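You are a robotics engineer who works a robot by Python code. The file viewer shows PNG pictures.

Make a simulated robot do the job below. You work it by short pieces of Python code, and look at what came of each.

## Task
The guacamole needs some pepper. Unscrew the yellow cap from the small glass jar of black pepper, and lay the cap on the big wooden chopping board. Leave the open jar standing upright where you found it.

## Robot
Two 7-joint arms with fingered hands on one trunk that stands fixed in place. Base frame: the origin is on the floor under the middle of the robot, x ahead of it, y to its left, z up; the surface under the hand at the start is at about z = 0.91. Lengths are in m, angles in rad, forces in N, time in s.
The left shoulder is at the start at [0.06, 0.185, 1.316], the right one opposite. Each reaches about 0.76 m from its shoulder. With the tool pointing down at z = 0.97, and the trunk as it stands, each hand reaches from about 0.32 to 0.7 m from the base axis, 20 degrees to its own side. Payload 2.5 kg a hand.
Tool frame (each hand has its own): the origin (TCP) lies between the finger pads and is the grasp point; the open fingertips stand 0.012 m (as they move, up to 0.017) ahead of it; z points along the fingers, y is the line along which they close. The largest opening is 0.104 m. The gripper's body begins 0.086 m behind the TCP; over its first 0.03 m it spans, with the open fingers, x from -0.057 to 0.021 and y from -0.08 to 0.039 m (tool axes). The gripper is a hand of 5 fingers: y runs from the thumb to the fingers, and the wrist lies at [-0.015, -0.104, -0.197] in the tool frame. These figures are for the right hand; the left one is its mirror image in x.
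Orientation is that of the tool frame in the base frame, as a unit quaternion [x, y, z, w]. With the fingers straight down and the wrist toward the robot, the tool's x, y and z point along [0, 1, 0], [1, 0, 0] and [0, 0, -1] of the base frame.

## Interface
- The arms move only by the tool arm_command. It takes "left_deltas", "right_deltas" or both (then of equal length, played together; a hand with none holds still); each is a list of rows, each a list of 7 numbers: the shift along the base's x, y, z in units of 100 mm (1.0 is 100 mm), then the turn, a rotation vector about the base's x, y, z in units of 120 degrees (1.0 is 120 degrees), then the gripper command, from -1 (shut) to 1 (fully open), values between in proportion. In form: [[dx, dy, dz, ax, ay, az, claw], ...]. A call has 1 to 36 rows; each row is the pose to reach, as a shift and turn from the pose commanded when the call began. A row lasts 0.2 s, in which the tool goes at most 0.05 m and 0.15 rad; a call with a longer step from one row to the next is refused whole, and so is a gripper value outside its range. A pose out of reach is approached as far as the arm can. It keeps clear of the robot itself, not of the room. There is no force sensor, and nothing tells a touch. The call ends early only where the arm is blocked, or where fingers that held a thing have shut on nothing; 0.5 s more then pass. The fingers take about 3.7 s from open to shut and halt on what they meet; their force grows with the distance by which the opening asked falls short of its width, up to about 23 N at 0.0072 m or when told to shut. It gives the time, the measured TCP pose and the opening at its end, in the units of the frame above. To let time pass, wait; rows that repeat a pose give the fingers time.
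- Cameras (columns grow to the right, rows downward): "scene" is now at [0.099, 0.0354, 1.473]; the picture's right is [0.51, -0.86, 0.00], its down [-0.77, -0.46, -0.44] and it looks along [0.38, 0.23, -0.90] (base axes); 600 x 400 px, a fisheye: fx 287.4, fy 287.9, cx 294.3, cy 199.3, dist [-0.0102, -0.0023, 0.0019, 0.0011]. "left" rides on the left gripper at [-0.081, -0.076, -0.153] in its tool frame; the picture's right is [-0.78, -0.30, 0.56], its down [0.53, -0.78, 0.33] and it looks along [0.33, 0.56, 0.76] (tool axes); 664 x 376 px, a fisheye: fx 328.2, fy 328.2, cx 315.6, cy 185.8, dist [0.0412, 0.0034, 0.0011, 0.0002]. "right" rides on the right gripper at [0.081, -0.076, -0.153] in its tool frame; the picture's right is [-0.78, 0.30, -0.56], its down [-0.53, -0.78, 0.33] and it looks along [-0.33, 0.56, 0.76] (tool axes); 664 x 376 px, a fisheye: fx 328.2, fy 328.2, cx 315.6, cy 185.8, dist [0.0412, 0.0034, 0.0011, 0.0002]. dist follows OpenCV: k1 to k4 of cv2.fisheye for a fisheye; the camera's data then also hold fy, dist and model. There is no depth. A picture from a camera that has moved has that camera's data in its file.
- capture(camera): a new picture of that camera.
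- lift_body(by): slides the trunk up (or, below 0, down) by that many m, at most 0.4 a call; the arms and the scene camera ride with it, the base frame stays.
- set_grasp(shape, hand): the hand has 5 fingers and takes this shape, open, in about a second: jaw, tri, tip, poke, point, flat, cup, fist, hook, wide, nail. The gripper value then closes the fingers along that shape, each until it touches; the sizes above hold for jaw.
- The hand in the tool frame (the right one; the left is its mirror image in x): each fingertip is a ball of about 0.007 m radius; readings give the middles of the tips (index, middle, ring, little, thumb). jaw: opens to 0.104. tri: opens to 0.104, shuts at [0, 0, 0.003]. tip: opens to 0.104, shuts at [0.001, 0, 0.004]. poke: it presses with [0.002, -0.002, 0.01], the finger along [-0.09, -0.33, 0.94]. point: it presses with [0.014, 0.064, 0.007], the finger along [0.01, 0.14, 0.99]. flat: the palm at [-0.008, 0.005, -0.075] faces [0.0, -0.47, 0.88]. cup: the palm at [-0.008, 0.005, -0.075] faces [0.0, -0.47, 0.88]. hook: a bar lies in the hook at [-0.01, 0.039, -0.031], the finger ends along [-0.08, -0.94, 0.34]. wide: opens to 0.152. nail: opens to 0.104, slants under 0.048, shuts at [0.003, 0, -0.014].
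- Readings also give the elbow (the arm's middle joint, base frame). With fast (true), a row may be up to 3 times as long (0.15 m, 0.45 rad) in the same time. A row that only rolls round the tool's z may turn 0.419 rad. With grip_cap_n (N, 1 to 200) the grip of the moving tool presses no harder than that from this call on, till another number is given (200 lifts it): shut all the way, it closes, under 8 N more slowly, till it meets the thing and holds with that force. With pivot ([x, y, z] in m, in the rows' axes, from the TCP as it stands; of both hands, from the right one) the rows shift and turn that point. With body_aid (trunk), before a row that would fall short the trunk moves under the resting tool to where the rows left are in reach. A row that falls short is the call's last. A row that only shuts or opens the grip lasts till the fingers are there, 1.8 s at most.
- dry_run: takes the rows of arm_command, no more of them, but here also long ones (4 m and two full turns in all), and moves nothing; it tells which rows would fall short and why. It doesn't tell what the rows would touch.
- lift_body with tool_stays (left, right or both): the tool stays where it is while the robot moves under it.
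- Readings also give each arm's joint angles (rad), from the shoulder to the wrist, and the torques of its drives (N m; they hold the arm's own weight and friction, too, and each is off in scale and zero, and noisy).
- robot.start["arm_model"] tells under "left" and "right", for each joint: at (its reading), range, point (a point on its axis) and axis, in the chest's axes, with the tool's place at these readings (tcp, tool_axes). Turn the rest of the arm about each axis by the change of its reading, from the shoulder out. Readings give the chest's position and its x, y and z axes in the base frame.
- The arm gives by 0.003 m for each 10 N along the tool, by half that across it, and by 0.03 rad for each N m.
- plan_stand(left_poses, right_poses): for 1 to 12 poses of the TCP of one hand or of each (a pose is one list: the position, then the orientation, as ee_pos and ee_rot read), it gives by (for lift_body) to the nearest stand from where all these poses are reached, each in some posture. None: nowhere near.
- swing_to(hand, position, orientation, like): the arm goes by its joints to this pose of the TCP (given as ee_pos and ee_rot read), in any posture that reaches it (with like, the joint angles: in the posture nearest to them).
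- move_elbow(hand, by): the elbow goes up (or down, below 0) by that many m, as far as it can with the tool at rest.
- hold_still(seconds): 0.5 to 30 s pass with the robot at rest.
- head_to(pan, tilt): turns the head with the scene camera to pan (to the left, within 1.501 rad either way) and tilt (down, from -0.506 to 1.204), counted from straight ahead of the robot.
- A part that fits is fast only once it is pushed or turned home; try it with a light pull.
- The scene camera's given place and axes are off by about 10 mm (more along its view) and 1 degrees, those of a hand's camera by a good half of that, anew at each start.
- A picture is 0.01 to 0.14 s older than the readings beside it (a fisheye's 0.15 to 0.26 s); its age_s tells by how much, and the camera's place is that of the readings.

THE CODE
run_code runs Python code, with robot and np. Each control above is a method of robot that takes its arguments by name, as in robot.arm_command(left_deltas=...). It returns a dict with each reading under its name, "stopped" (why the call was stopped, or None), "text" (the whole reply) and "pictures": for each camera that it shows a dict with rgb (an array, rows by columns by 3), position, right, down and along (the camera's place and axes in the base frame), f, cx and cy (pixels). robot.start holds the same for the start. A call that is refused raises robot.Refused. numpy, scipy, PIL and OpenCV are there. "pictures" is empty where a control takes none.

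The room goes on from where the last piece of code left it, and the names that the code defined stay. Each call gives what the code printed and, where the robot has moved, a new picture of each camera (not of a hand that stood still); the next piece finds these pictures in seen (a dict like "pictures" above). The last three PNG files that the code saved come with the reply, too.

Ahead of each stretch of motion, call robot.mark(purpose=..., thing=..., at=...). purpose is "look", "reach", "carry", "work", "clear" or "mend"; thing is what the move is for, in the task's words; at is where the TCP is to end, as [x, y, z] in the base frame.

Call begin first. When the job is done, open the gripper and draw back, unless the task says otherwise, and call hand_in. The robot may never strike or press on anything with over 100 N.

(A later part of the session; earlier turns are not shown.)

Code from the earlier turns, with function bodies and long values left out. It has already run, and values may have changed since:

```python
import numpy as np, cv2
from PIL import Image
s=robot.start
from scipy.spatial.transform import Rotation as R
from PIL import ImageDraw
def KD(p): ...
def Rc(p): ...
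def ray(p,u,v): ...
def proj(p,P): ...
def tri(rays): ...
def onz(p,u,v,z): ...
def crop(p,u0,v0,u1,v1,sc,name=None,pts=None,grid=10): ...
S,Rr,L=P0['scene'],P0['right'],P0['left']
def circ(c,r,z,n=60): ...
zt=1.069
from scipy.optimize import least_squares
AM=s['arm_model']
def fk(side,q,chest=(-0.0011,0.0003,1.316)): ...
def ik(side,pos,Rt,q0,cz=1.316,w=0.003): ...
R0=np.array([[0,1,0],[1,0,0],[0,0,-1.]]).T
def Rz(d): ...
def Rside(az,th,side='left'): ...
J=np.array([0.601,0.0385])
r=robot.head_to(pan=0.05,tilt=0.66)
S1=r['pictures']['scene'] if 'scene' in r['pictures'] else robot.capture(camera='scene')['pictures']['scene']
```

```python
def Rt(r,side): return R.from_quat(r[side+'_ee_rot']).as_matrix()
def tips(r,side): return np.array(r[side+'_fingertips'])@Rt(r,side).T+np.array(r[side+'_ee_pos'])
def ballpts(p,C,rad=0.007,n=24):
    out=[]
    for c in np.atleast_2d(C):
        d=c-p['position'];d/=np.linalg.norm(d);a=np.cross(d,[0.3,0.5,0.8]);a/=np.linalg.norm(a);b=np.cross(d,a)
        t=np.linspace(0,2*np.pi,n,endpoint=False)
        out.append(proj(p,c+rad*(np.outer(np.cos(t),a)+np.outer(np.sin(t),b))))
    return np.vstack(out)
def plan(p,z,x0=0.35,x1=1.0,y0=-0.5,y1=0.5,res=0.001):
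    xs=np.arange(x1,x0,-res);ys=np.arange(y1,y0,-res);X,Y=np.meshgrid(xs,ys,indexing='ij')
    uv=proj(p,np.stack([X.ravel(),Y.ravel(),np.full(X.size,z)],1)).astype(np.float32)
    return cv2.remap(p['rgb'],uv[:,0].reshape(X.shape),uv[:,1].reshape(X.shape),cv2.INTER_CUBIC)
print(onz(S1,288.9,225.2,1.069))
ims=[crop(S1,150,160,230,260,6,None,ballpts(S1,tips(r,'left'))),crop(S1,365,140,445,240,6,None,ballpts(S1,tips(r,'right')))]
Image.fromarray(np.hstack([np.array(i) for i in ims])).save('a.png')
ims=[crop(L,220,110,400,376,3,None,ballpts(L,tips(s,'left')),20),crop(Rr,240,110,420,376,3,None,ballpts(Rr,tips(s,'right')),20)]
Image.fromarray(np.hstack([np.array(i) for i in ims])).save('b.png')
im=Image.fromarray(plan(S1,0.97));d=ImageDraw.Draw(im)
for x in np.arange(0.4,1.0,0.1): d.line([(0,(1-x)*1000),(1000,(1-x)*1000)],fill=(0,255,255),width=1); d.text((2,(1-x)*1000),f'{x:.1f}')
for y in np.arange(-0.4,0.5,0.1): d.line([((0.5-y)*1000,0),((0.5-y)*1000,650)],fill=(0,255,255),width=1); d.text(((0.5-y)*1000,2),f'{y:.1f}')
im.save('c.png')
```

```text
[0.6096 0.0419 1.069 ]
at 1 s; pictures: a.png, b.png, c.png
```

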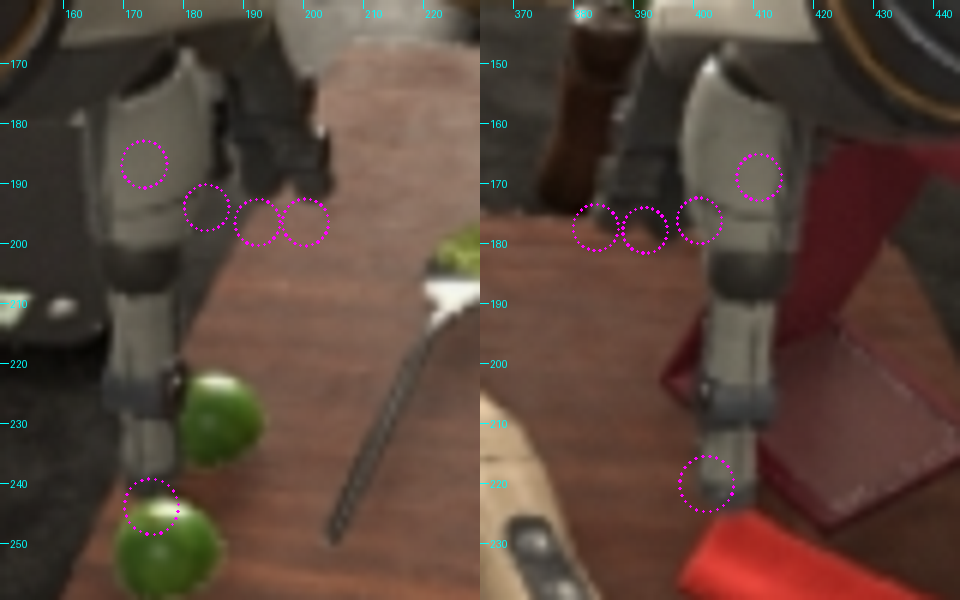

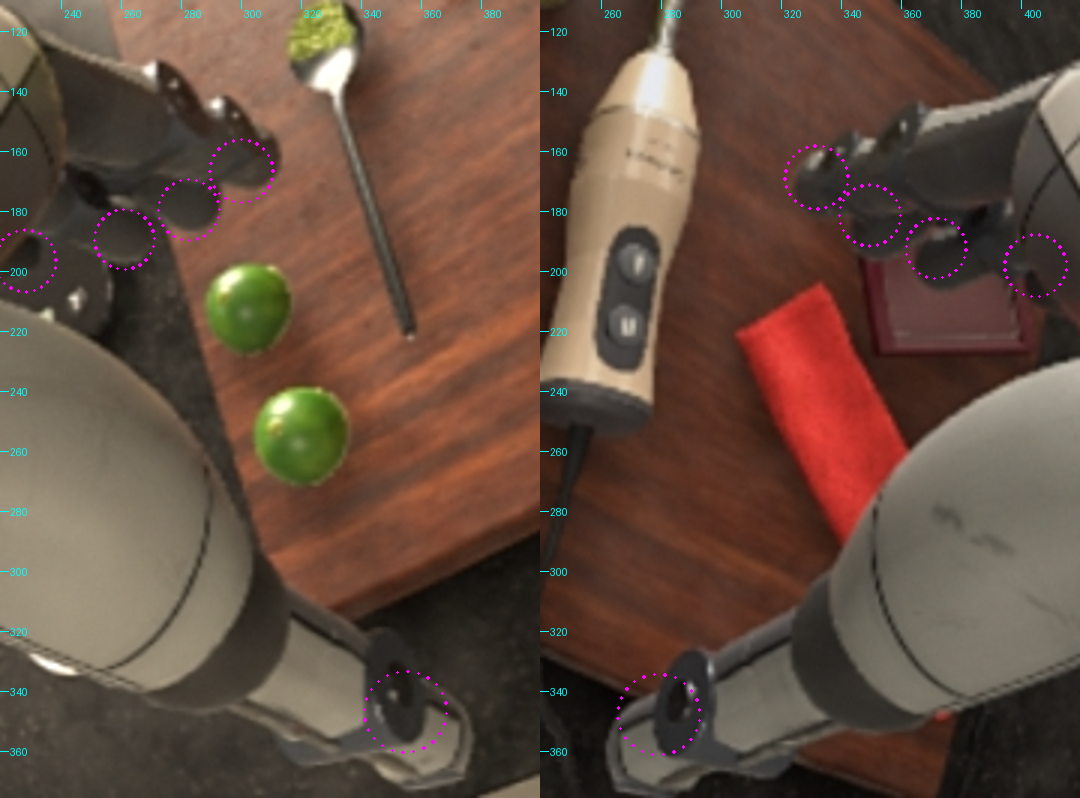

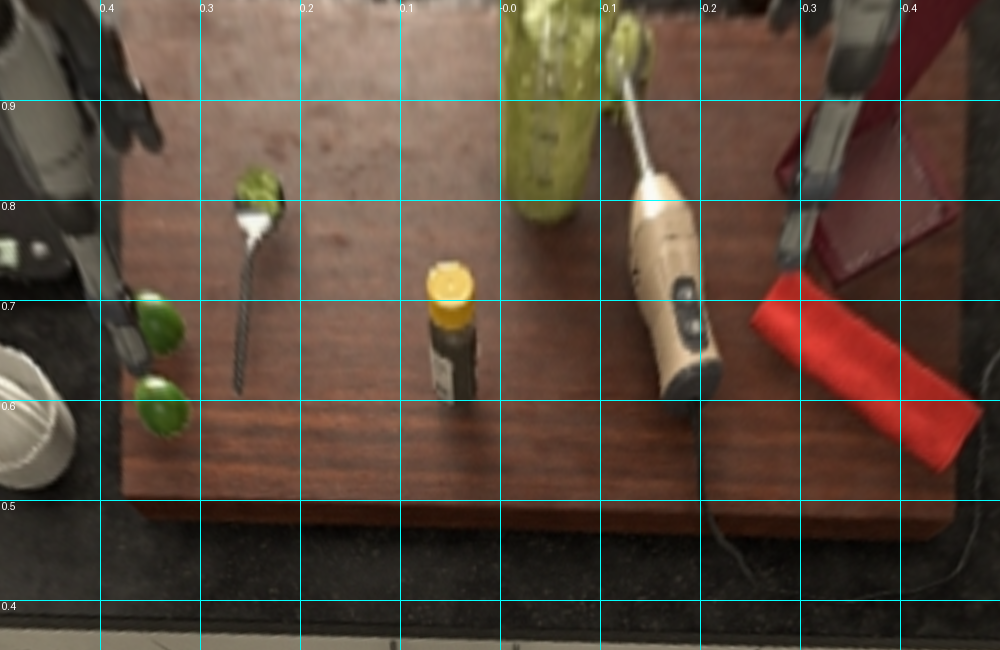

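```python
def claw(w): return float(np.clip(2*w/0.104-1,-1,1))
CMD={sd:[np.array(s[sd+'_ee_pos']),Rt(s,sd),1.0] for sd in('left','right')}
def rows_from(side,poses):
    p0,M0,_=CMD[side]
    return [[*map(float,(p-p0)*10),*map(float,R.from_matrix(M@M0.T).as_rotvec()/np.radians(120)),float(g)] for p,M,g in poses]
def ease(n):
    t=np.arange(1,n+1)/n; return 0.5-0.5*np.cos(np.pi*t)
def seg(a,b,n,us=None):
    rv=R.from_matrix(b[1]@a[1].T).as_rotvec()
    return [[a[0]+(b[0]-a[0])*u,R.from_rotvec(rv*u).as_matrix()@a[1],a[2]+(b[2]-a[2])*u] for u in (ease(n) if us is None else us)]
LOG=[]
def go(left=None,right=None,dry=False,**kw):
    a={}
    if left: a['left_deltas']=rows_from('left',left)
    if right: a['right_deltas']=rows_from('right',right)
    if dry: return robot.dry_run(**a)
    r=robot.arm_command(**a,**kw); LOG.append(r)
    for sd,ps in(('left',left),('right',right)):
        if ps:
            CMD[sd]=list(ps[-1]) if not r['stopped'] else [np.array(r[sd+'_ee_pos']),Rt(r,sd),ps[-1][2]]
    return r
def show(r,sides=('left','right')):
    print('t',r['time'],'stopped',r['stopped'],'chest',r['chest position'])
    for sd in sides:
        print(sd,r[sd+'_ee_pos'],'err',(np.array(r[sd+'_ee_pos'])-CMD[sd][0]).round(4),'rot err',R.from_matrix(Rt(r,sd)@CMD[sd][1].T).as_rotvec().round(3),'w',r[sd+'_gripper_width'])
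        print('  tips',r[sd+'_fingertips']);print('  q',r[sd+'_joint angles'],'tau',r[sd+'_joint torques'])
RL=Rside(-78,17)
preL=[np.r_[J,1.025]-0.065*RL[:,2],RL,claw(0.085)]
preR=[np.r_[J,1.125],Rz(-30)@R0,claw(0.062)]
pl=seg(CMD['left'],preL,15);pr=seg(CMD['right'],preR,15)
print(go(pl,pr,dry=True)['text'])
hold=[np.r_[J,1.023],RL,claw(0.085)]
pl2=pl+[hold]*9
pr2=pr+[[np.r_[J,1.068],Rz(a)@R0,claw(0.062)] for a in(-30,-35,-15,0,15,30,45,60,66)]
print(go(pl2,pr2,dry=True)['text'])
```

```text
every row is in reach
left fingertips at the last pose, as now bent (base frame): [[0.646, 0.107, 1.049], [0.647, 0.112, 1.033], [0.646, 0.12, 1.018], [0.638, 0.142, 1.009], [0.531, 0.086, 1.044]]
right fingertips at the last pose, as now bent (base frame): [[0.654, 0.014, 1.122], [0.647, -0.001, 1.121], [0.638, -0.016, 1.125], [0.629, -0.028, 1.144], [0.55, 0.068, 1.123]]
every row is in reach
left fingertips at the last pose, as now bent (base frame): [[0.659, 0.047, 1.028], [0.659, 0.051, 1.012], [0.659, 0.06, 0.997], [0.651, 0.081, 0.988], [0.544, 0.025, 1.023]]
right fingertips at the last pose, as now bent (base frame): [[0.619, 0.094, 1.065], [0.635, 0.088, 1.064], [0.65, 0.081, 1.068], [0.663, 0.073, 1.087], [0.577, -0.016, 1.066]]
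at 1 s; pictures: scene
```

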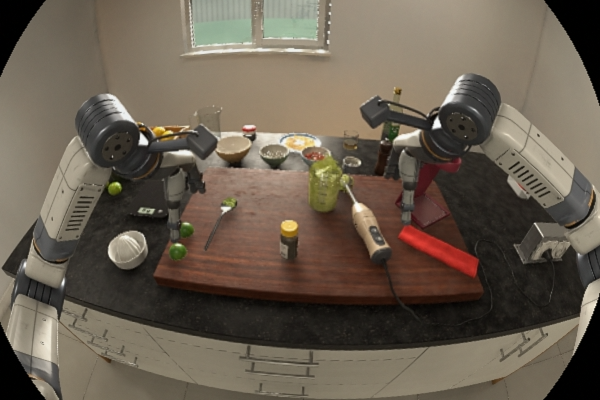

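```python
robot.mark(purpose="reach",thing="small glass jar of black pepper and its yellow cap",at=[float(v) for v in preR[0]])
r=robot.set_grasp(shape='tri',hand='right'); show(r,['right'])
r2=go(pl,pr); show(r2)
print(r2['pictures'].keys())
```

```text
t 2.2 stopped None chest [-0.0011, 0.0003, 1.316]
right [0.512, -0.1421, 1.2349] err [0. 0. 0.] rot err [0. 0. 0.] w 0.1022
  tips [[0.0081, 0.0585, 0.0033], [-0.0092, 0.0593, 0.0039], [-0.0251, -0.0068, -0.051], [-0.0362, -0.0088, -0.0571], [-0.0004, -0.0588, 0.0029]]
  q [1.728, 0.775, -1.354, 1.766, 1.208, -1.508, 0.967] tau [9.31, -0.33, 5.37, -0.45, -0.63, 0.48, 0.04]
t 5.7 stopped None chest [0.0001, 0.0004, 1.3179]
left [0.5889, 0.0997, 1.0452] err [0.0008 0.0004 0.0012] rot err [0.002 0.001 0.003] w 0.0882
  tips [[-0.0061, 0.0474, 0.0063], [0.011, 0.0492, 0.0038], [0.027, 0.0512, 0.0001], [0.0431, 0.0503, -0.0154], [-0.0002, -0.0503, 0.0029]]
  q [0.44, 0.356, -0.208, 1.227, 1.539, -0.682, 0.195] tau [9.64, 2.24, 2.33, 5.18, 0.54, 0.55, -0.04]
right [0.6012, 0.0366, 1.1242] err [ 0.0002 -0.0019 -0.0008] rot err [-0.001 -0.003  0.   ] w 0.0635
  tips [[0.0081, 0.0377, 0.0039], [-0.0092, 0.0381, 0.0042], [-0.0247, -0.0069, -0.0547], [-0.0371, -0.0074, -0.0619], [0.0011, -0.0393, 0.0038]]
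  q [1.56, -0.206, -1.511, 0.67, 0.876, -1.491, 1.414] tau [12.22, 0.46, 2.3, 0.65, -0.71, 0.15, 0.07]
dict_keys([])
at 6 s; pictures: scene, right, left
```

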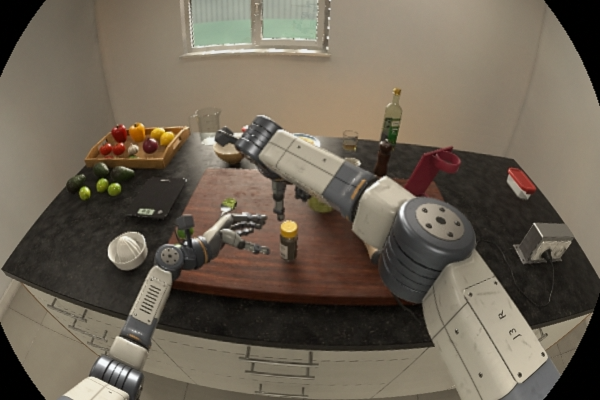

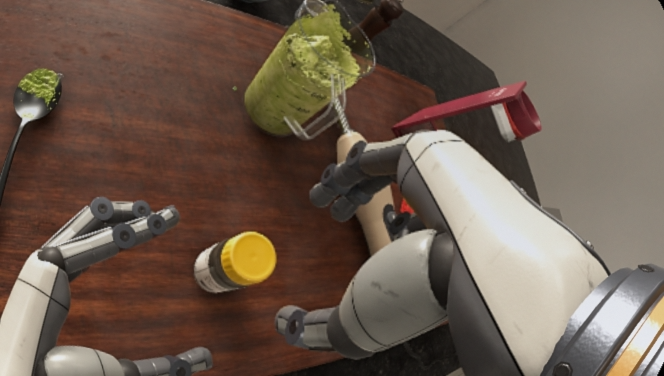

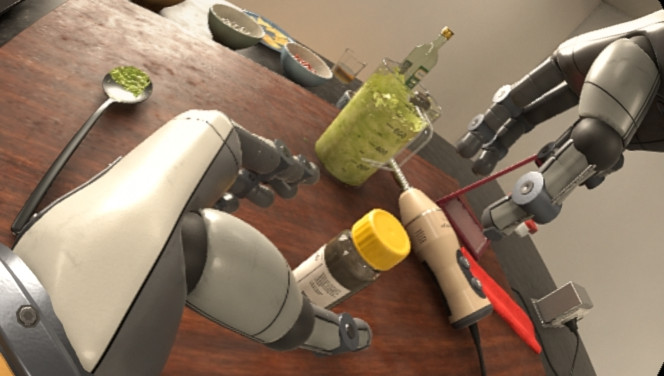

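```python
P2=dict(seen); S2,R2,L2=P2['scene'],P2['right'],P2['left']
crop(R2,185,215,290,305,10,'a.png')
crop(L2,285,195,425,320,8,'b.png')
def pv(p,z): 
    g=cv2.cvtColor(plan(p,z,0.48,0.95,-0.15,0.35),cv2.COLOR_RGB2GRAY).astype(np.float32)
    g=np.log(g+5); g=g-cv2.GaussianBlur(g,(0,0),12); return np.clip(128+g*700,0,255).astype(np.uint8)
Image.fromarray(np.vstack([np.hstack([pv(L,.972),pv(Rr,.972)]),np.hstack([pv(L2,.972),pv(R2,.972)])])).save('c.png')
```

```text
at 6 s; pictures: a.png, b.png, c.png
```

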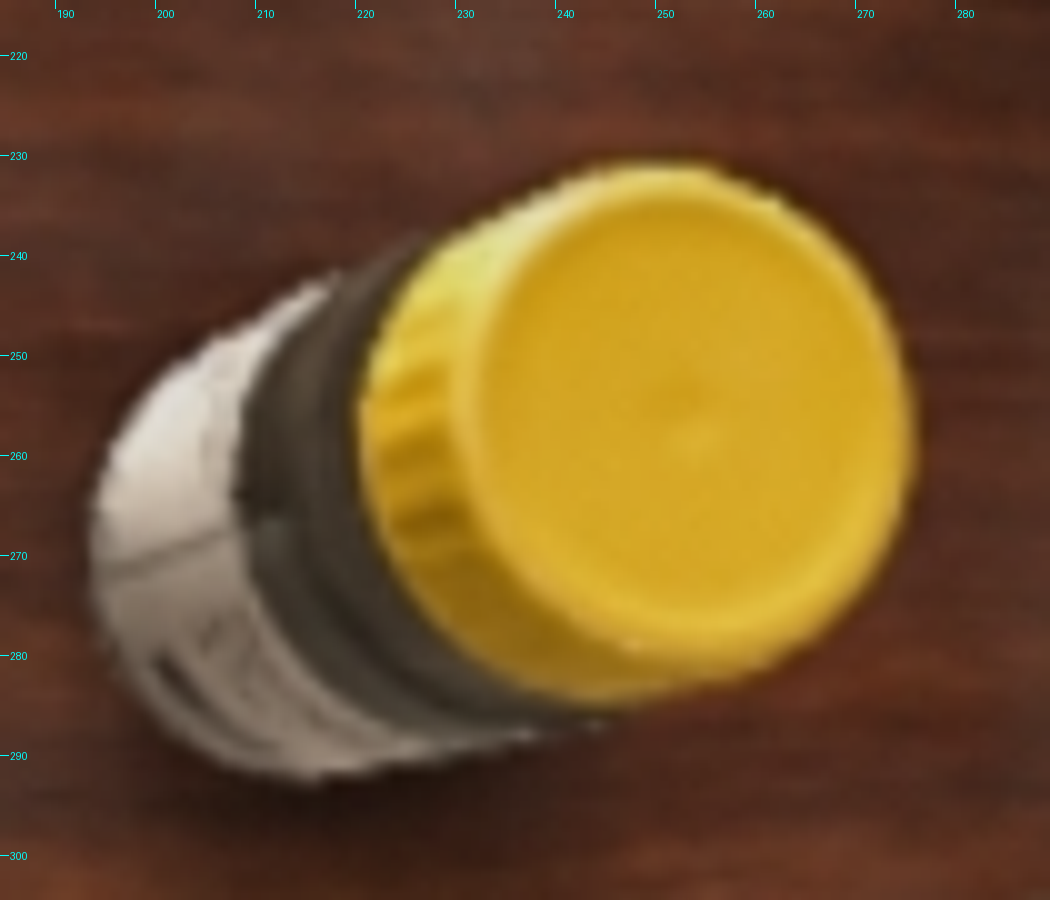

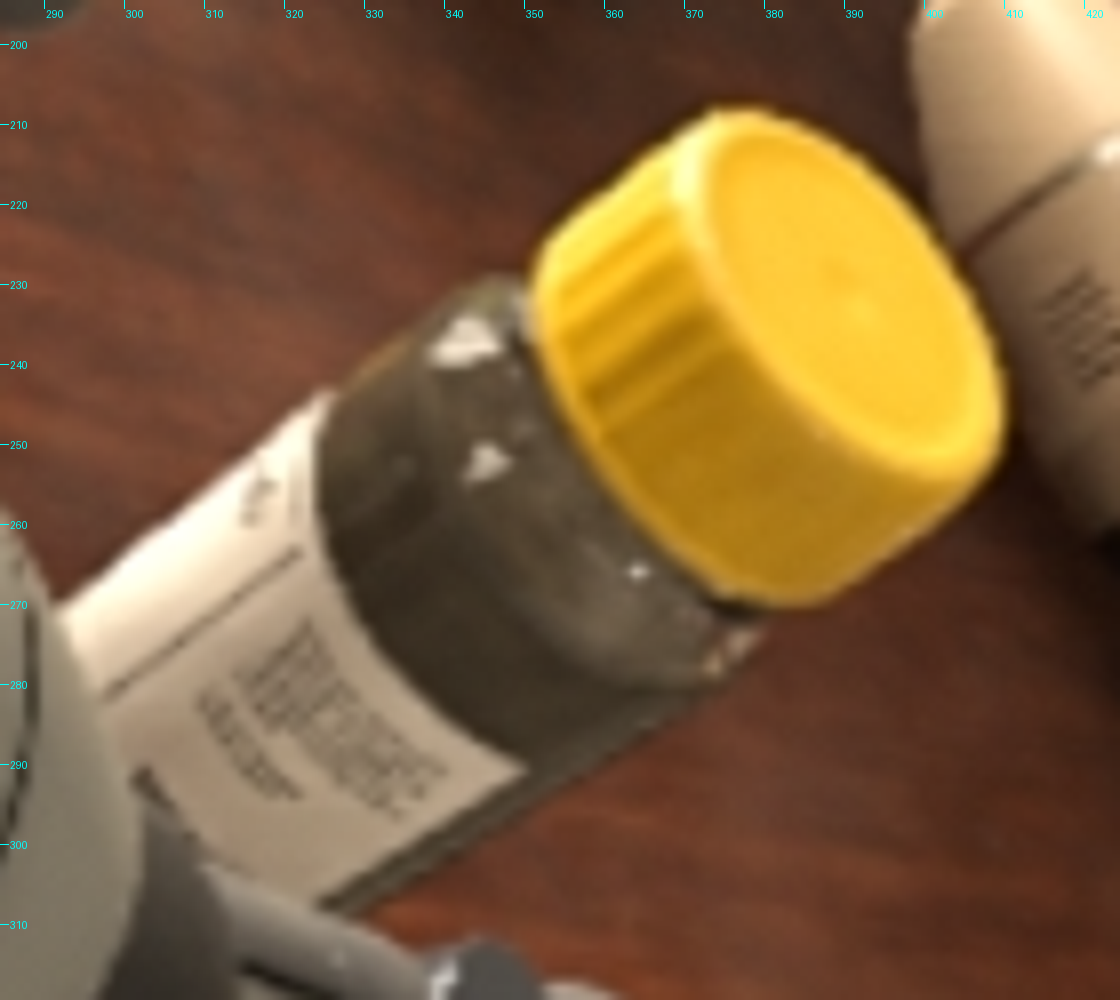

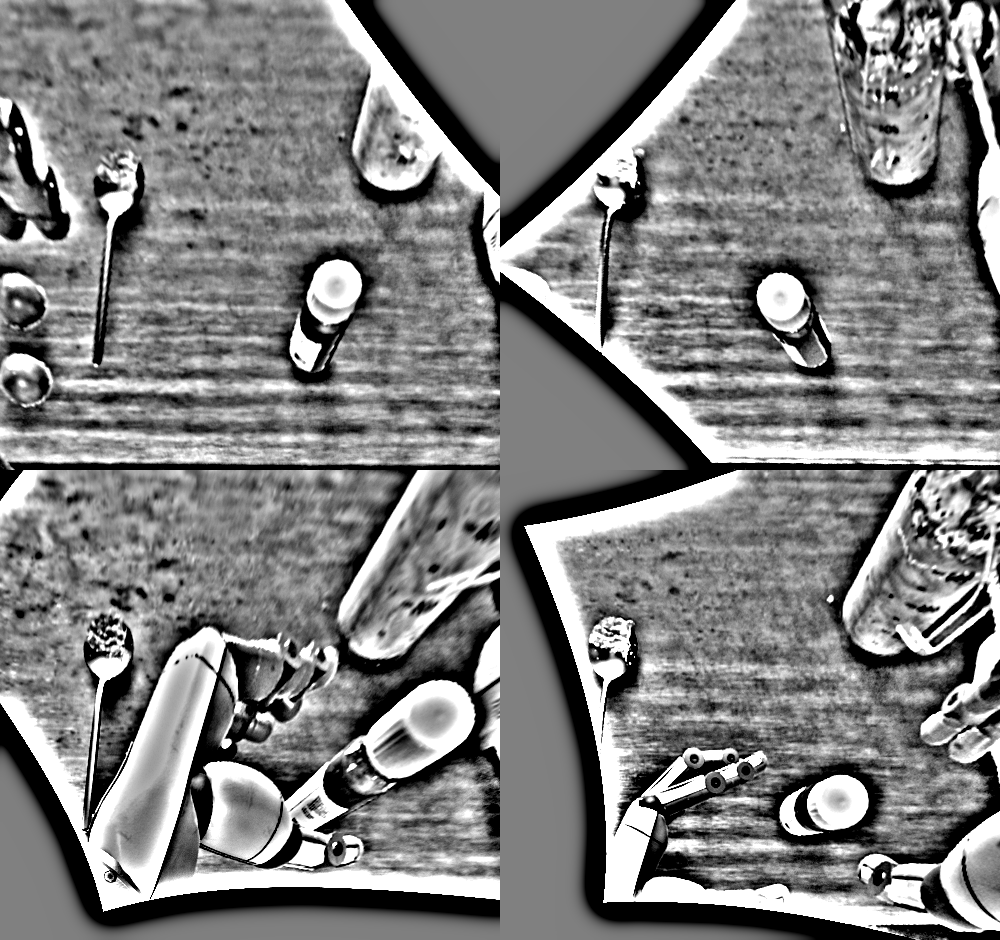

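```python
def pvf(p,z):
    g=cv2.cvtColor(plan(p,z,0.48,0.97,-0.15,0.35),cv2.COLOR_RGB2GRAY).astype(np.float32)
    g=np.log(g+5); return cv2.GaussianBlur(g,(0,0),1.2)-cv2.GaussianBlur(g,(0,0),5)
def match(pa,pb,z,h=18,sr=14,thr=0.6):
    A,B=pvf(pa,z),pvf(pb,z); out=[]
    for i in range(h+sr,A.shape[0]-h-sr,20):
        for j in range(h+sr,A.shape[1]-h-sr,20):
            t=A[i-h:i+h+1,j-h:j+h+1]
            if np.abs(t).max()>0.25 or t.std()<0.005: continue
            w=B[i-h-sr:i+h+sr+1,j-h-sr:j+h+sr+1]
            t2=t-0.7*t.mean(1,keepdims=True); w2=w-0.7*cv2.blur(w,(2*h+1,1))
            c=cv2.matchTemplate(w2,t2,cv2.TM_CCOEFF_NORMED); _,m,_,(x,y)=cv2.minMaxLoc(c)
            if m<thr or x in(0,2*sr) or y in(0,2*sr): continue
            if np.abs(w[y:y+2*h+1,x:x+2*h+1]).max()>0.3: continue
            dx=0.5*(c[y,x-1]-c[y,x+1])/(c[y,x-1]-2*m+c[y,x+1]);dy=0.5*(c[y-1,x]-c[y+1,x])/(c[y-1,x]-2*m+c[y+1,x])
            Pa=[0.97-i*.001,0.35-j*.001,z];Pb=[0.97-(i+y+dy-sr)*.001,0.35-(j+x+dx-sr)*.001,z]
            out.append((proj(pa,Pa)[0],proj(pb,Pb)[0]))
    return out
V=[('left',L),('right',Rr),('left',L2),('right',R2),('scene',S),('scene',S1)]
capuv=[(472.2,85.2),(118.5,112.2),(389.6,231.0),(252.9,256.0),(414.6,101.5),(288.9,225.2)]
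MM={}
for a in range(6):
    for b in range(a+1,6):
        MM[a,b]=match(V[a][1],V[b][1],0.972); print(a,b,len(MM[a,b]),end='; ')
def adj(p,e):
    M=Rc(p); q=dict(p); q['position']=np.array(p['position'])+M@e[:3]; M2=M@R.from_rotvec(e[3:]).as_matrix()
    q['right'],q['down'],q['along']=M2.T; return q
def camdir(p,uv): return Rc(p).T@ray(p,*uv)[1]
MD={k:(np.array([camdir(V[k[0]][1],m[0]) for m in v]),np.array([camdir(V[k[1]][1],m[1]) for m in v])) for k,v in MM.items() if len(v)>2}
idx={'left':0,'right':6,'scene':12}
def cams(x): return [adj(p,x[idx[c]:idx[c]+6]+x[22+6*i:28+6*i]) for i,(c,p) in enumerate(V)]
def res(x):
    C=cams(x); zb=x[18]; out=[]
    for (a,b),(da,db) in MD.items():
        Ps=[]
        for c,d in((C[a],da),(C[b],db)):
            w=d@Rc(c).T; Ps.append(c['position']+w*((zb-c['position'][2])/w[:,2])[:,None])
        e=(Ps[0]-Ps[1])[:,:2].ravel()/0.001
        out.append(np.sign(e)*np.sqrt(np.log1p(e**2)))
    for c,uv in zip(C,capuv): out.append((proj(c,x[19:22])[0]-uv)/0.4)
    out.append(x[:12]/np.tile([.004]*3+[.008]*3,2)); out.append(x[12:18]/np.array([.008,.008,.012]+[.014]*3))
    out.append(x[22:]/np.tile([.0005]*3+[.002]*3,len(V)))
    return np.concatenate(out)
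x0=np.zeros(22+6*len(V));x0[18]=.972;x0[19:22]=[.601,.0385,1.069]
sol=least_squares(res,x0,x_scale=0.003);X=sol.x
sd=np.sqrt(np.diag(np.linalg.inv(sol.jac.T@sol.jac)))
print();print(X[:6],X[6:12],X[12:18],sep='\n');print('board',X[18],sd[18],'cap',X[19:22],sd[19:22],'rms',np.sqrt(np.mean(sol.fun**2)))
print(X[22:].reshape(-1,6))
print(tri([ray(p,*uv) for (c,p),uv in zip(V[:4],capuv)]))
```

```text
0 1 186; 0 2 63; 0 3 147; 0 4 182; 0 5 83; 1 2 2; 1 3 91; 1 4 131; 1 5 110; 2 3 85; 2 4 3; 2 5 2; 3 4 18; 3 5 26; 4 5 277; 
[-0.0028  0.0026  0.01    0.0023 -0.0001 -0.0073]
[ 0.0015 -0.0023  0.0036  0.0021 -0.0046 -0.0108]
[-0.0049 -0.003   0.0025 -0.0183  0.0029 -0.0267]
board 0.9522841258025332 0.0009681264305249595 cap [0.6105 0.0439 1.0549] [0.0012 0.0007 0.0009] rms 0.5524729567384654
[[-0.0003 -0.0002  0.0005 -0.0005  0.0005 -0.0008]
 [-0.0002  0.0002 -0.0004  0.0009  0.0004 -0.0012]
 [ 0.0003  0.0003 -0.0004  0.0007 -0.0005  0.0004]
 [ 0.0002 -0.0002  0.0004 -0.0008 -0.0007  0.0006]
 [ 0.0004  0.0002  0.0003  0.0009  0.0005 -0.0001]
 [-0.0004 -0.0002 -0.0003 -0.0013 -0.0004 -0.0005]]
(array([0.6075, 0.0419, 1.0581]), [np.float64(0.005935874137499961), np.float64(0.0013880307838682873), np.float64(0.001859849958749036), np.float64(0.004979673113965832)])
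at 6 s; pictures: none, as the robot has not moved
```

```python
def cal(p,c): return adj(p,X[idx[c]:idx[c]+6])
J=X[19:21].copy(); zt=X[21]; zb=X[18]
def over(p,r,extra=None):
    pts=[proj(p,circ(J,0.0192,zt)),proj(p,circ(J,0.0195,zt-0.019)),proj(p,circ(J,0.022,zb)),proj(p,circ(J,0.022,zt-0.03)),ballpts(p,tips(r,'left')),ballpts(p,tips(r,'right'))]
    return np.vstack(pts)
p=cal(R2,'right');crop(p,100,160,380,376,4,'a.png',over(p,r2),20)
p=cal(L2,'left');crop(p,270,120,560,376,4,'b.png',over(p,r2),20)
p=cal(S2,'scene');crop(p,230,175,330,275,9,'c.png',over(p,r2),20)
```

```text
at 6 s; pictures: a.png, b.png, c.png
```

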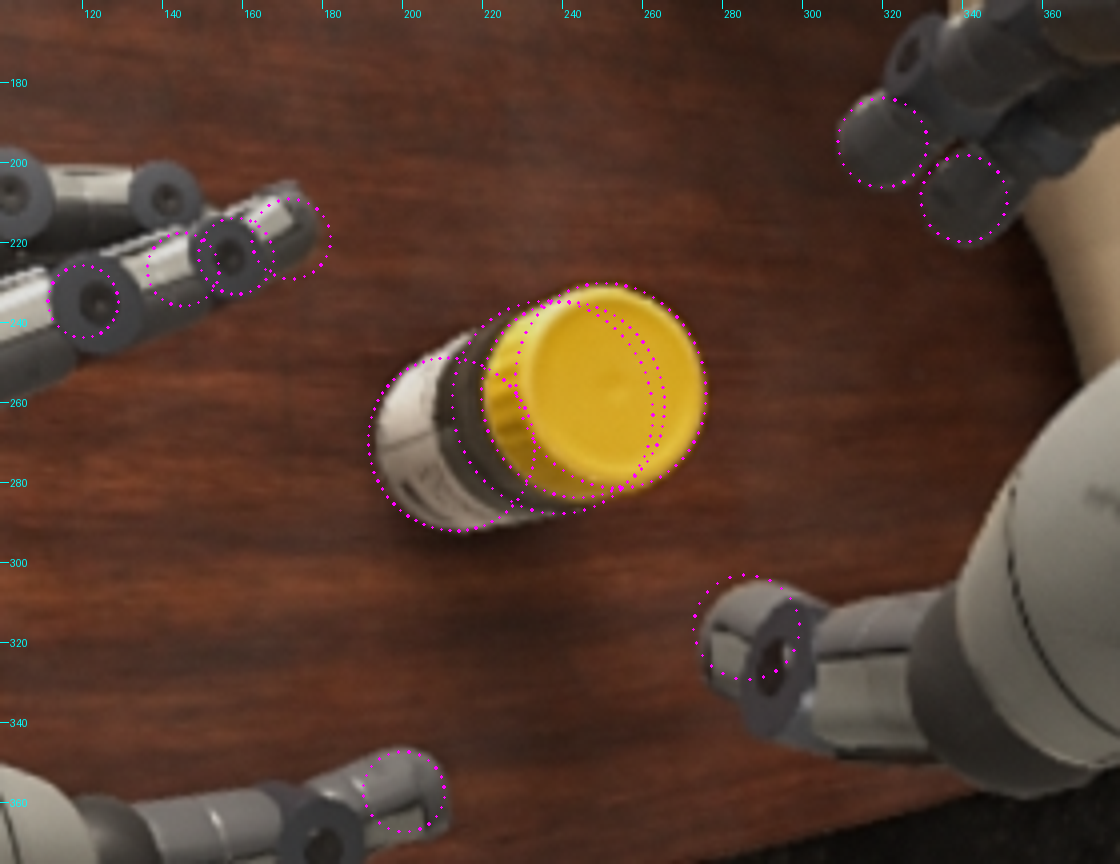

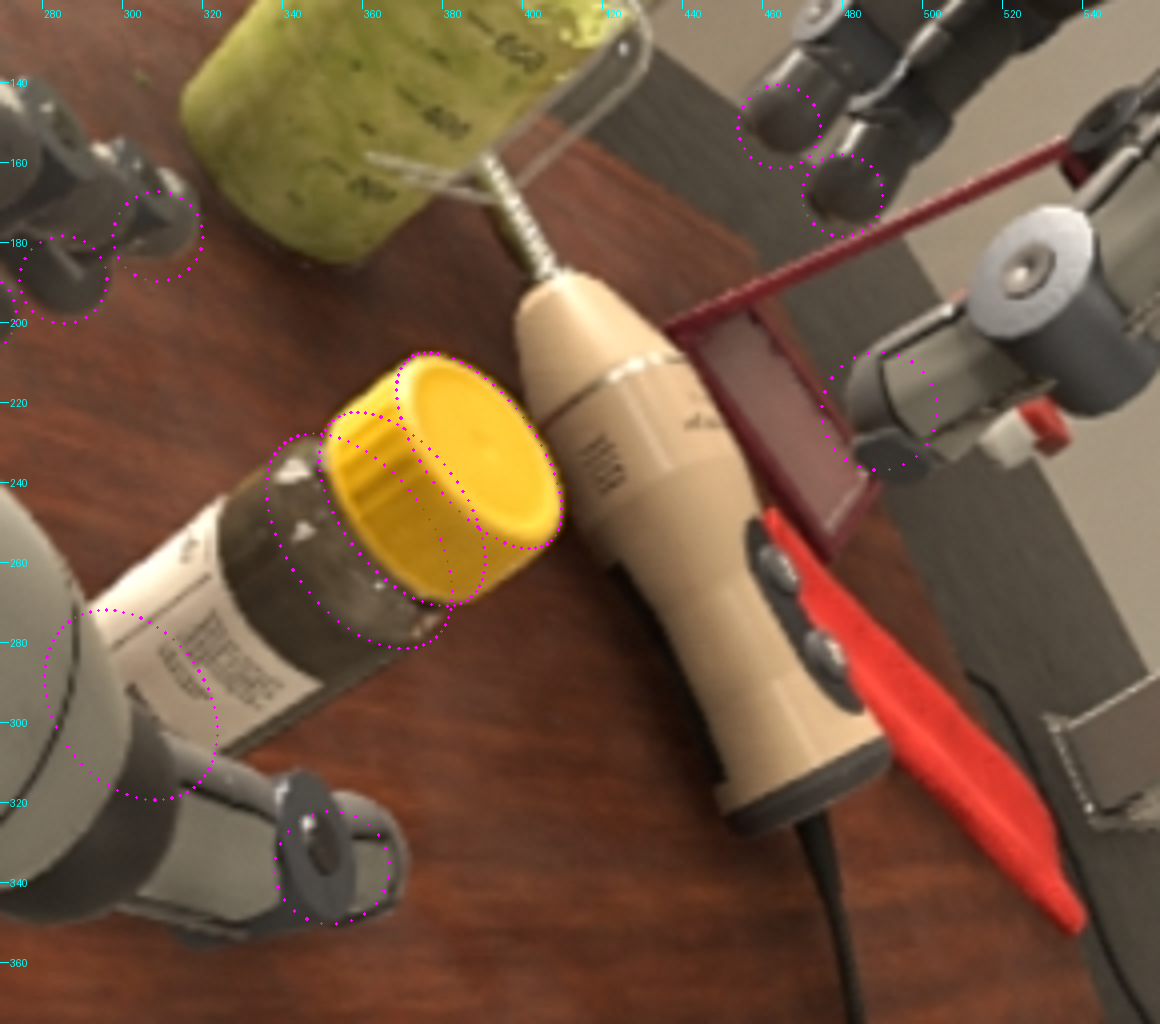

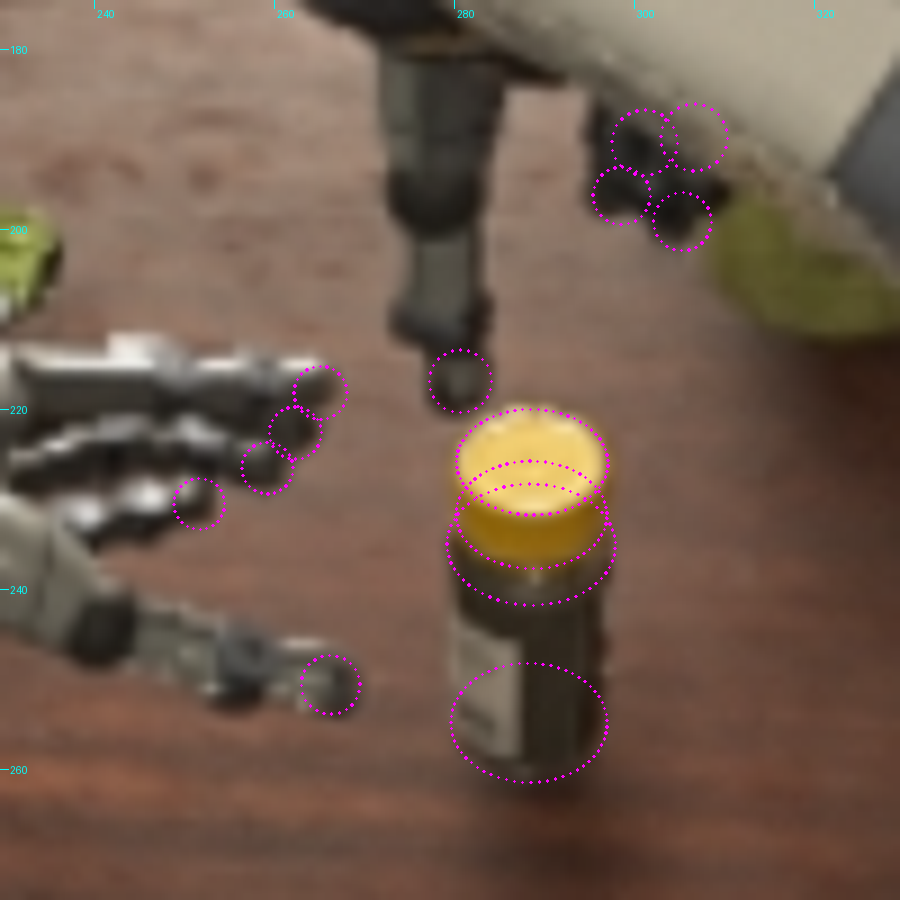

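```python
aL=np.array([RL[0,2],RL[1,2],0]);aL/=np.linalg.norm(aL)
holdP=np.r_[J,1.005]-0.0005*aL+0.0005*RL[:,1]
zg=1.0495
pl2=[[holdP,RL,claw(0.07)]]*13
pr2=[[np.r_[J,zg],Rz(a)@R0,claw(0.062)] for a in(-30,-33,-15,0,15,30,45,50,55,58,60,63,66)]
print(go(pl2,pr2,dry=True)['text'])
q=np.array(r2['right_joint angles'])
for a in(-30,-33,-36,-15,0,15,30,45,50,55,58,60,63,66):
    q,e,er=ik('right',np.r_[J,zg],Rz(a)@R0,q,1.318);print(a,q.round(2),round(e,4),round(er,3))
```

```text
right hand would fall short: row 12, 13 (row 12: the arm is stretched; short by 0.001 m and 0.052 rad; no clear posture reaches the last pose from here; it does with the tool turned by [0.192, -0.489, 0.0] rad about the base axes; with body_aid the robot looks for a place from which the rows are in reach)
left fingertips at the last pose, as now bent (base frame): [[0.66, 0.048, 1.009], [0.66, 0.055, 0.994], [0.66, 0.063, 0.98], [0.655, 0.082, 0.969], [0.563, 0.032, 1.005]]
right fingertips at the last pose, as now bent (base frame): [[0.618, 0.082, 1.046], [0.634, 0.075, 1.046], [0.63, 0.027, 1.105], [0.641, 0.021, 1.112], [0.595, 0.008, 1.047]]
-30 [ 1.41 -0.38 -1.56  0.3   0.83 -1.25  1.35] 0.0008 0.004
-33 [ 1.41 -0.38 -1.57  0.31  0.83 -1.28  1.4 ] 0.003 0.016
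-36 [ 1.41 -0.38 -1.57  0.31  0.82 -1.3   1.46] 0.0053 0.028
-15 [ 1.41 -0.16 -1.57  0.68  0.84 -1.21  1.25] 0.0 0.0
0 [ 1.41 -0.03 -1.56  0.83  0.89 -1.09  1.04] 0.0 0.0
15 [ 1.4   0.04 -1.53  0.88  1.   -0.96  0.72] 0.0 0.0
30 [ 1.37  0.07 -1.45  0.83  1.18 -0.89  0.3 ] 0.0 0.0
45 [ 1.34  0.03 -1.32  0.67  1.38 -0.9  -0.22] 0.0001 0.001
50 [ 1.35 -0.   -1.28  0.57  1.45 -0.93 -0.41] 0.0 0.0
55 [ 1.36 -0.06 -1.22  0.43  1.51 -0.97 -0.62] 0.0001 0.0
58 [ 1.38 -0.12 -1.18  0.28  1.56 -0.99 -0.77] 0.0002 0.001
60 [ 1.4  -0.17 -1.15  0.17  1.59 -1.01 -0.88] 0.001 0.005
63 [ 1.4  -0.17 -1.14  0.15  1.6  -1.03 -0.95] 0.0032 0.016
66 [ 1.4  -0.17 -1.13  0.15  1.61 -1.05 -1.01] 0.0054 0.028
at 6 s; pictures: scene
```

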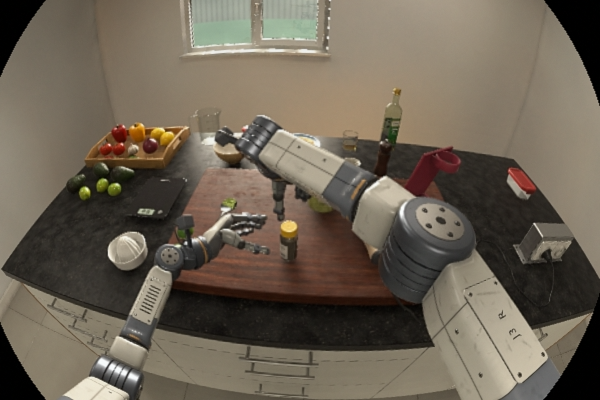

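```python
robot.mark(purpose="reach",thing="small glass jar of black pepper",at=[float(v) for v in holdP])
A0,A1=-25,57
pl=seg(CMD['left'],[holdP,RL,claw(0.068)],8)
pr=seg(CMD['right'],[np.r_[J,zg],Rz(A0)@R0,claw(0.056)],8)
pl+=[[holdP,RL,claw(w)] for w in(0.05,0.031,0.031)]
pr+=[pr[-1]]*3
r3=go(pl,pr);show(r3)
```

```text
t 10.0 stopped None chest [0.0001, 0.0005, 1.3179]
left [0.6124, 0.0453, 1.0055] err [0.0015 0.0008 0.0005] rot err [ 0.002 -0.001  0.001] w 0.0344
  tips [[-0.007, 0.0256, 0.0045], [0.0108, 0.0259, 0.0038], [0.0281, 0.023, -0.0002], [0.0427, 0.0215, -0.0119], [-0.0009, -0.0262, 0.0032]]
  q [0.538, 0.169, -0.216, 0.946, 1.581, -0.621, -0.051] tau [9.99, -0.42, 1.51, 4.94, 0.62, 0.02, -0.05]
right [0.6094, 0.0442, 1.0495] err [-0.0011  0.0003  0.    ] rot err [-0.002 -0.001  0.002] w 0.0564
  tips [[0.0083, 0.0353, 0.0031], [-0.0086, 0.0356, 0.0042], [-0.0247, -0.0069, -0.0547], [-0.0363, -0.009, -0.0618], [0.0005, -0.0364, 0.0028]]
  q [1.408, -0.269, -1.546, 0.508, 0.801, -1.278, 1.346] tau [11.72, -0.79, 1.92, 0.66, -0.61, 0.21, 0.02]
at 10 s; pictures: scene, right, left
```

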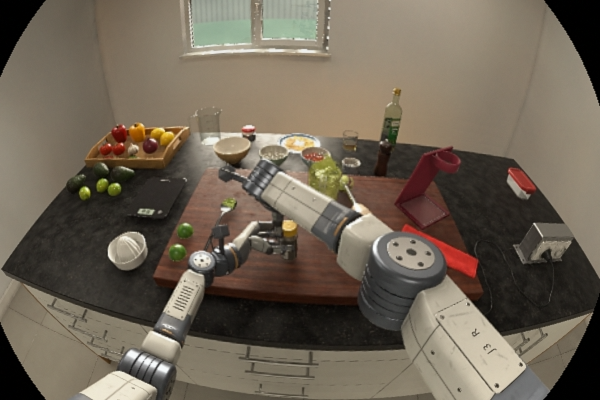

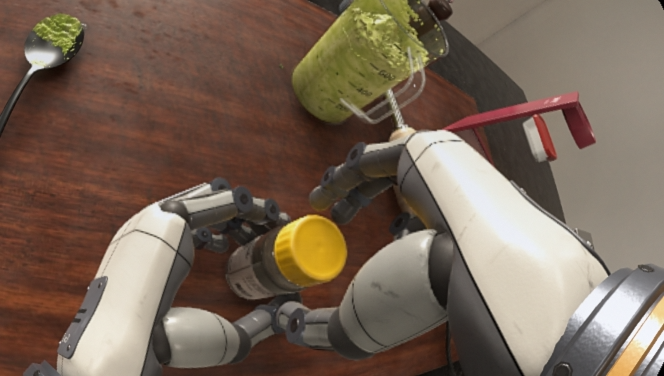

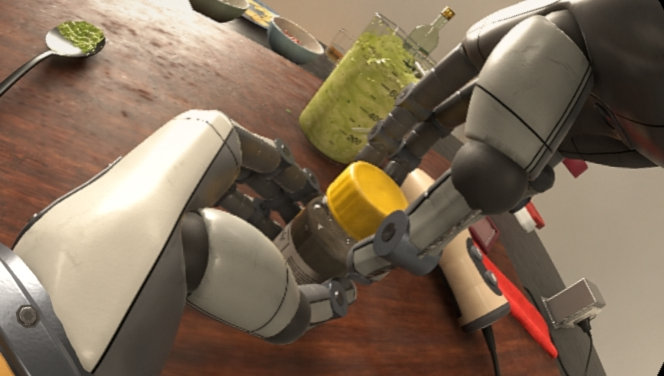

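```python
P3=dict(seen)
def over(p,r,Jc=None,dz=0):
    Jc=J if Jc is None else Jc
    pts=[proj(p,circ(Jc,0.0188,zt+dz)),proj(p,circ(Jc,0.019,zt-0.019+dz)),proj(p,circ(J,0.0215,zb)),proj(p,circ(J,0.0215,zt-0.03)),ballpts(p,tips(r,'left')),ballpts(p,tips(r,'right')[[0,1,4]])]
    return np.vstack(pts)
p=cal(P3['right'],'right');crop(p,180,170,380,350,5,'a.png',over(p,r3),20)
p=cal(P3['left'],'left');crop(p,240,140,440,330,5,'b.png',over(p,r3),20)
p=cal(P3['scene'],'scene');crop(p,240,195,320,275,11,'c.png',over(p,r3),20)
```

```text
at 10 s; pictures: a.png, b.png, c.png
```

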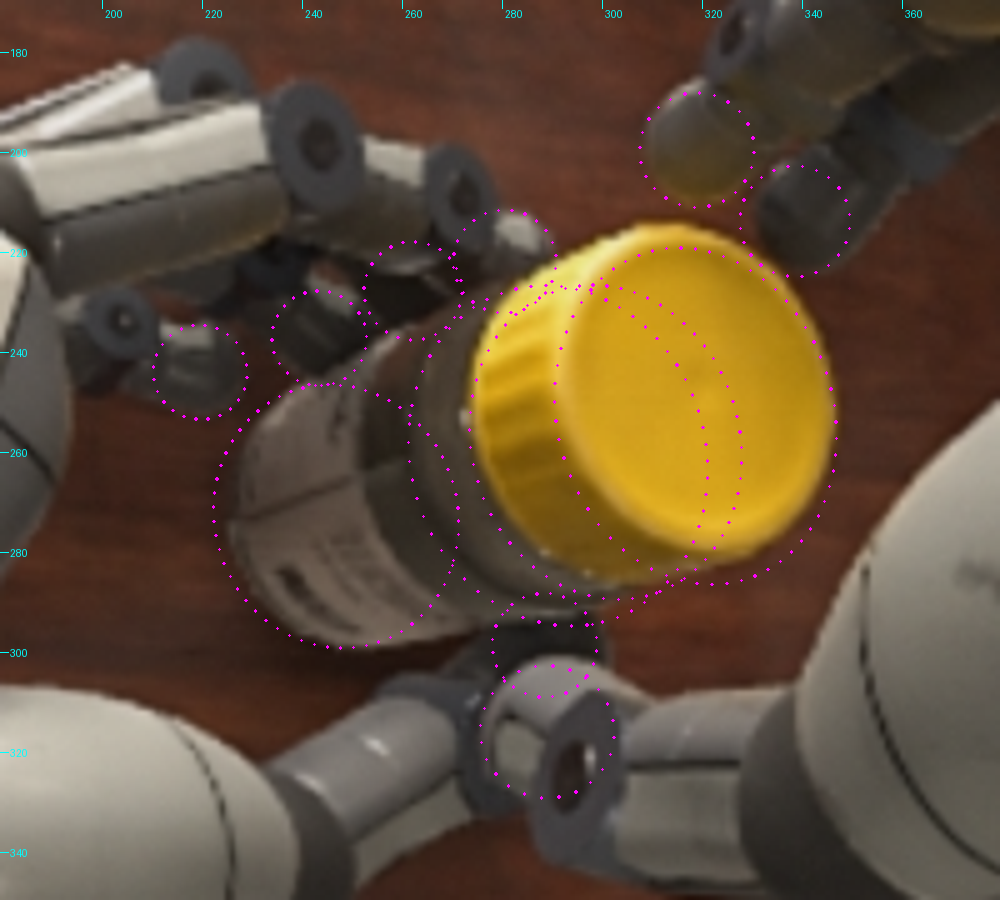

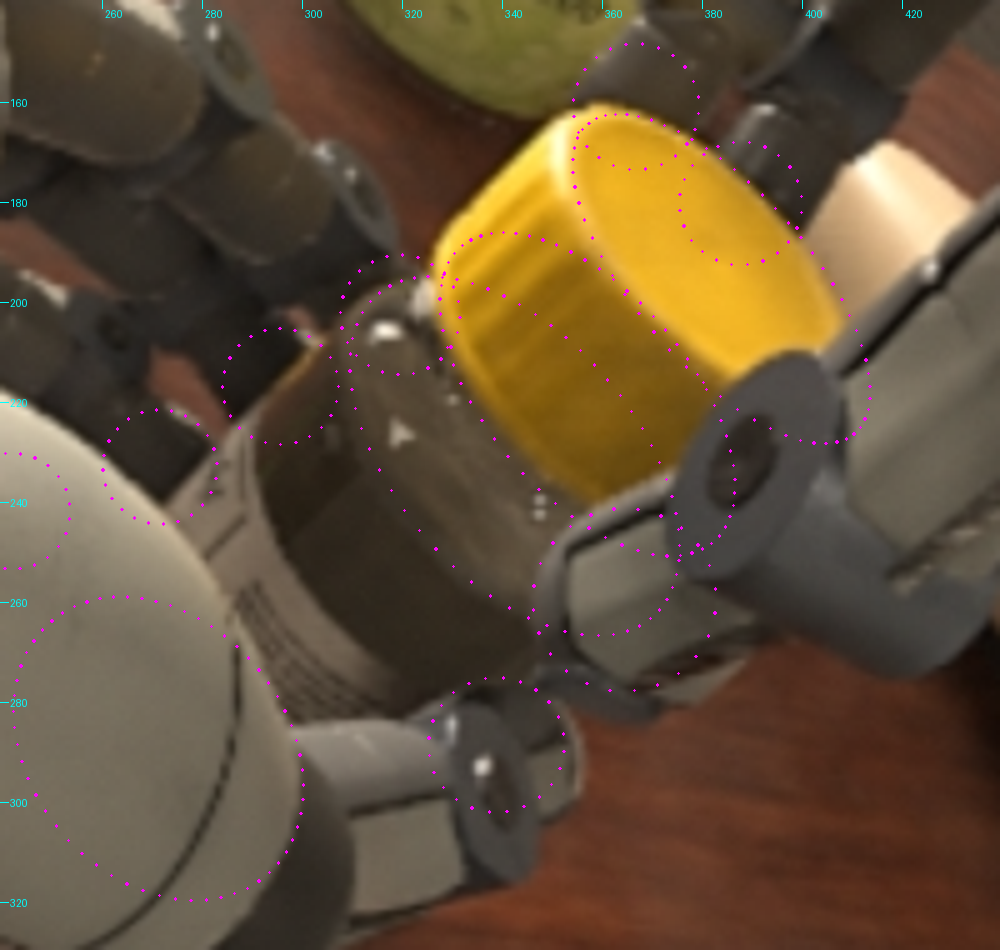

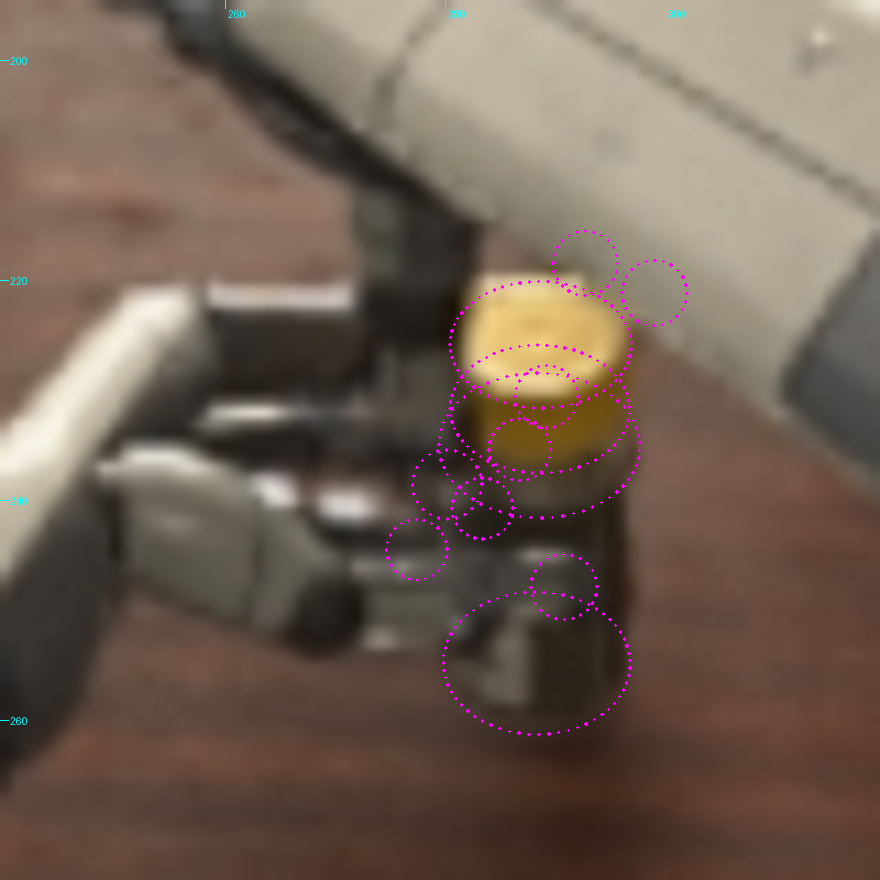

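```python
from scipy.spatial import ConvexHull
def ycont(p,up=4):
    im=cv2.resize(p['rgb'],None,fx=up,fy=up,interpolation=cv2.INTER_CUBIC).astype(np.float32)
    r_,g,b=im[...,0],im[...,1],im[...,2]
    m=((g-b)/(g+10)>0.5)&(g/(r_+1)>0.6)&(g/(r_+1)<0.95)&(r_>70)|((r_>235)&(g>190)&(g-b>35))
    m=cv2.morphologyEx(m.astype(np.uint8),cv2.MORPH_OPEN,np.ones((9,9),np.uint8))
    cs,_=cv2.findContours(m,cv2.RETR_EXTERNAL,cv2.CHAIN_APPROX_NONE)
    c=max(cs,key=cv2.contourArea)[::3,0].astype(float); return (c+.5)/up-.5
def capmodel(c,rad=0.019,h=0.0185,tilt=(0,0)):
    P=np.vstack([circ([0,0],rad-0.0015,0),circ([0,0],rad-0.0003,-0.0015),circ([0,0],rad,-h)])
    return R.from_rotvec([tilt[0],tilt[1],0]).apply(P)+c
def hd(p,P,c):
    E=ConvexHull(proj(p,P)).equations; return (c@E[:,:2].T+E[:,2]).max(1)
def fitcap(P,c0,names=('left','right'),save=None):
    ps=[cal(P[n],n) for n in names]; cs=[ycont(p) for p in ps]
    f=lambda x:np.concatenate([hd(p,capmodel(x[:3],tilt=x[3:5]),c) for p,c in zip(ps,cs)])
    x=np.r_[c0,0,0]
    for fs in(3,1,0.6): x=least_squares(f,x,loss='cauchy',f_scale=fs,x_scale=[.001]*3+[.03]*2).x
    if save:
        ims=[]
        for p in ps:
            u,v=proj(p,x[:3]-[0,0,0.025])[0].astype(int)
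            ims.append(np.array(crop(p,u-80,v-80,u+80,v+80,4,None,proj(p,capmodel(x[:3],tilt=x[3:5])[60:]),20)))
        Image.fromarray(np.hstack(ims)).save(save)
    return x,float(np.mean(np.abs(f(x))<1))
print(fitcap(P2,np.r_[J,zt],save='a.png'))
print(fitcap(P3,np.r_[J,zt],save='b.png'))
```

```text
(array([ 0.6089,  0.045 ,  1.0573, -0.0309, -0.032 ]), 0.8149779735682819)
(array([ 0.6139,  0.0439,  1.0543, -0.0041,  0.0061]), 0.49665551839464883)
at 10 s; pictures: a.png, b.png
```

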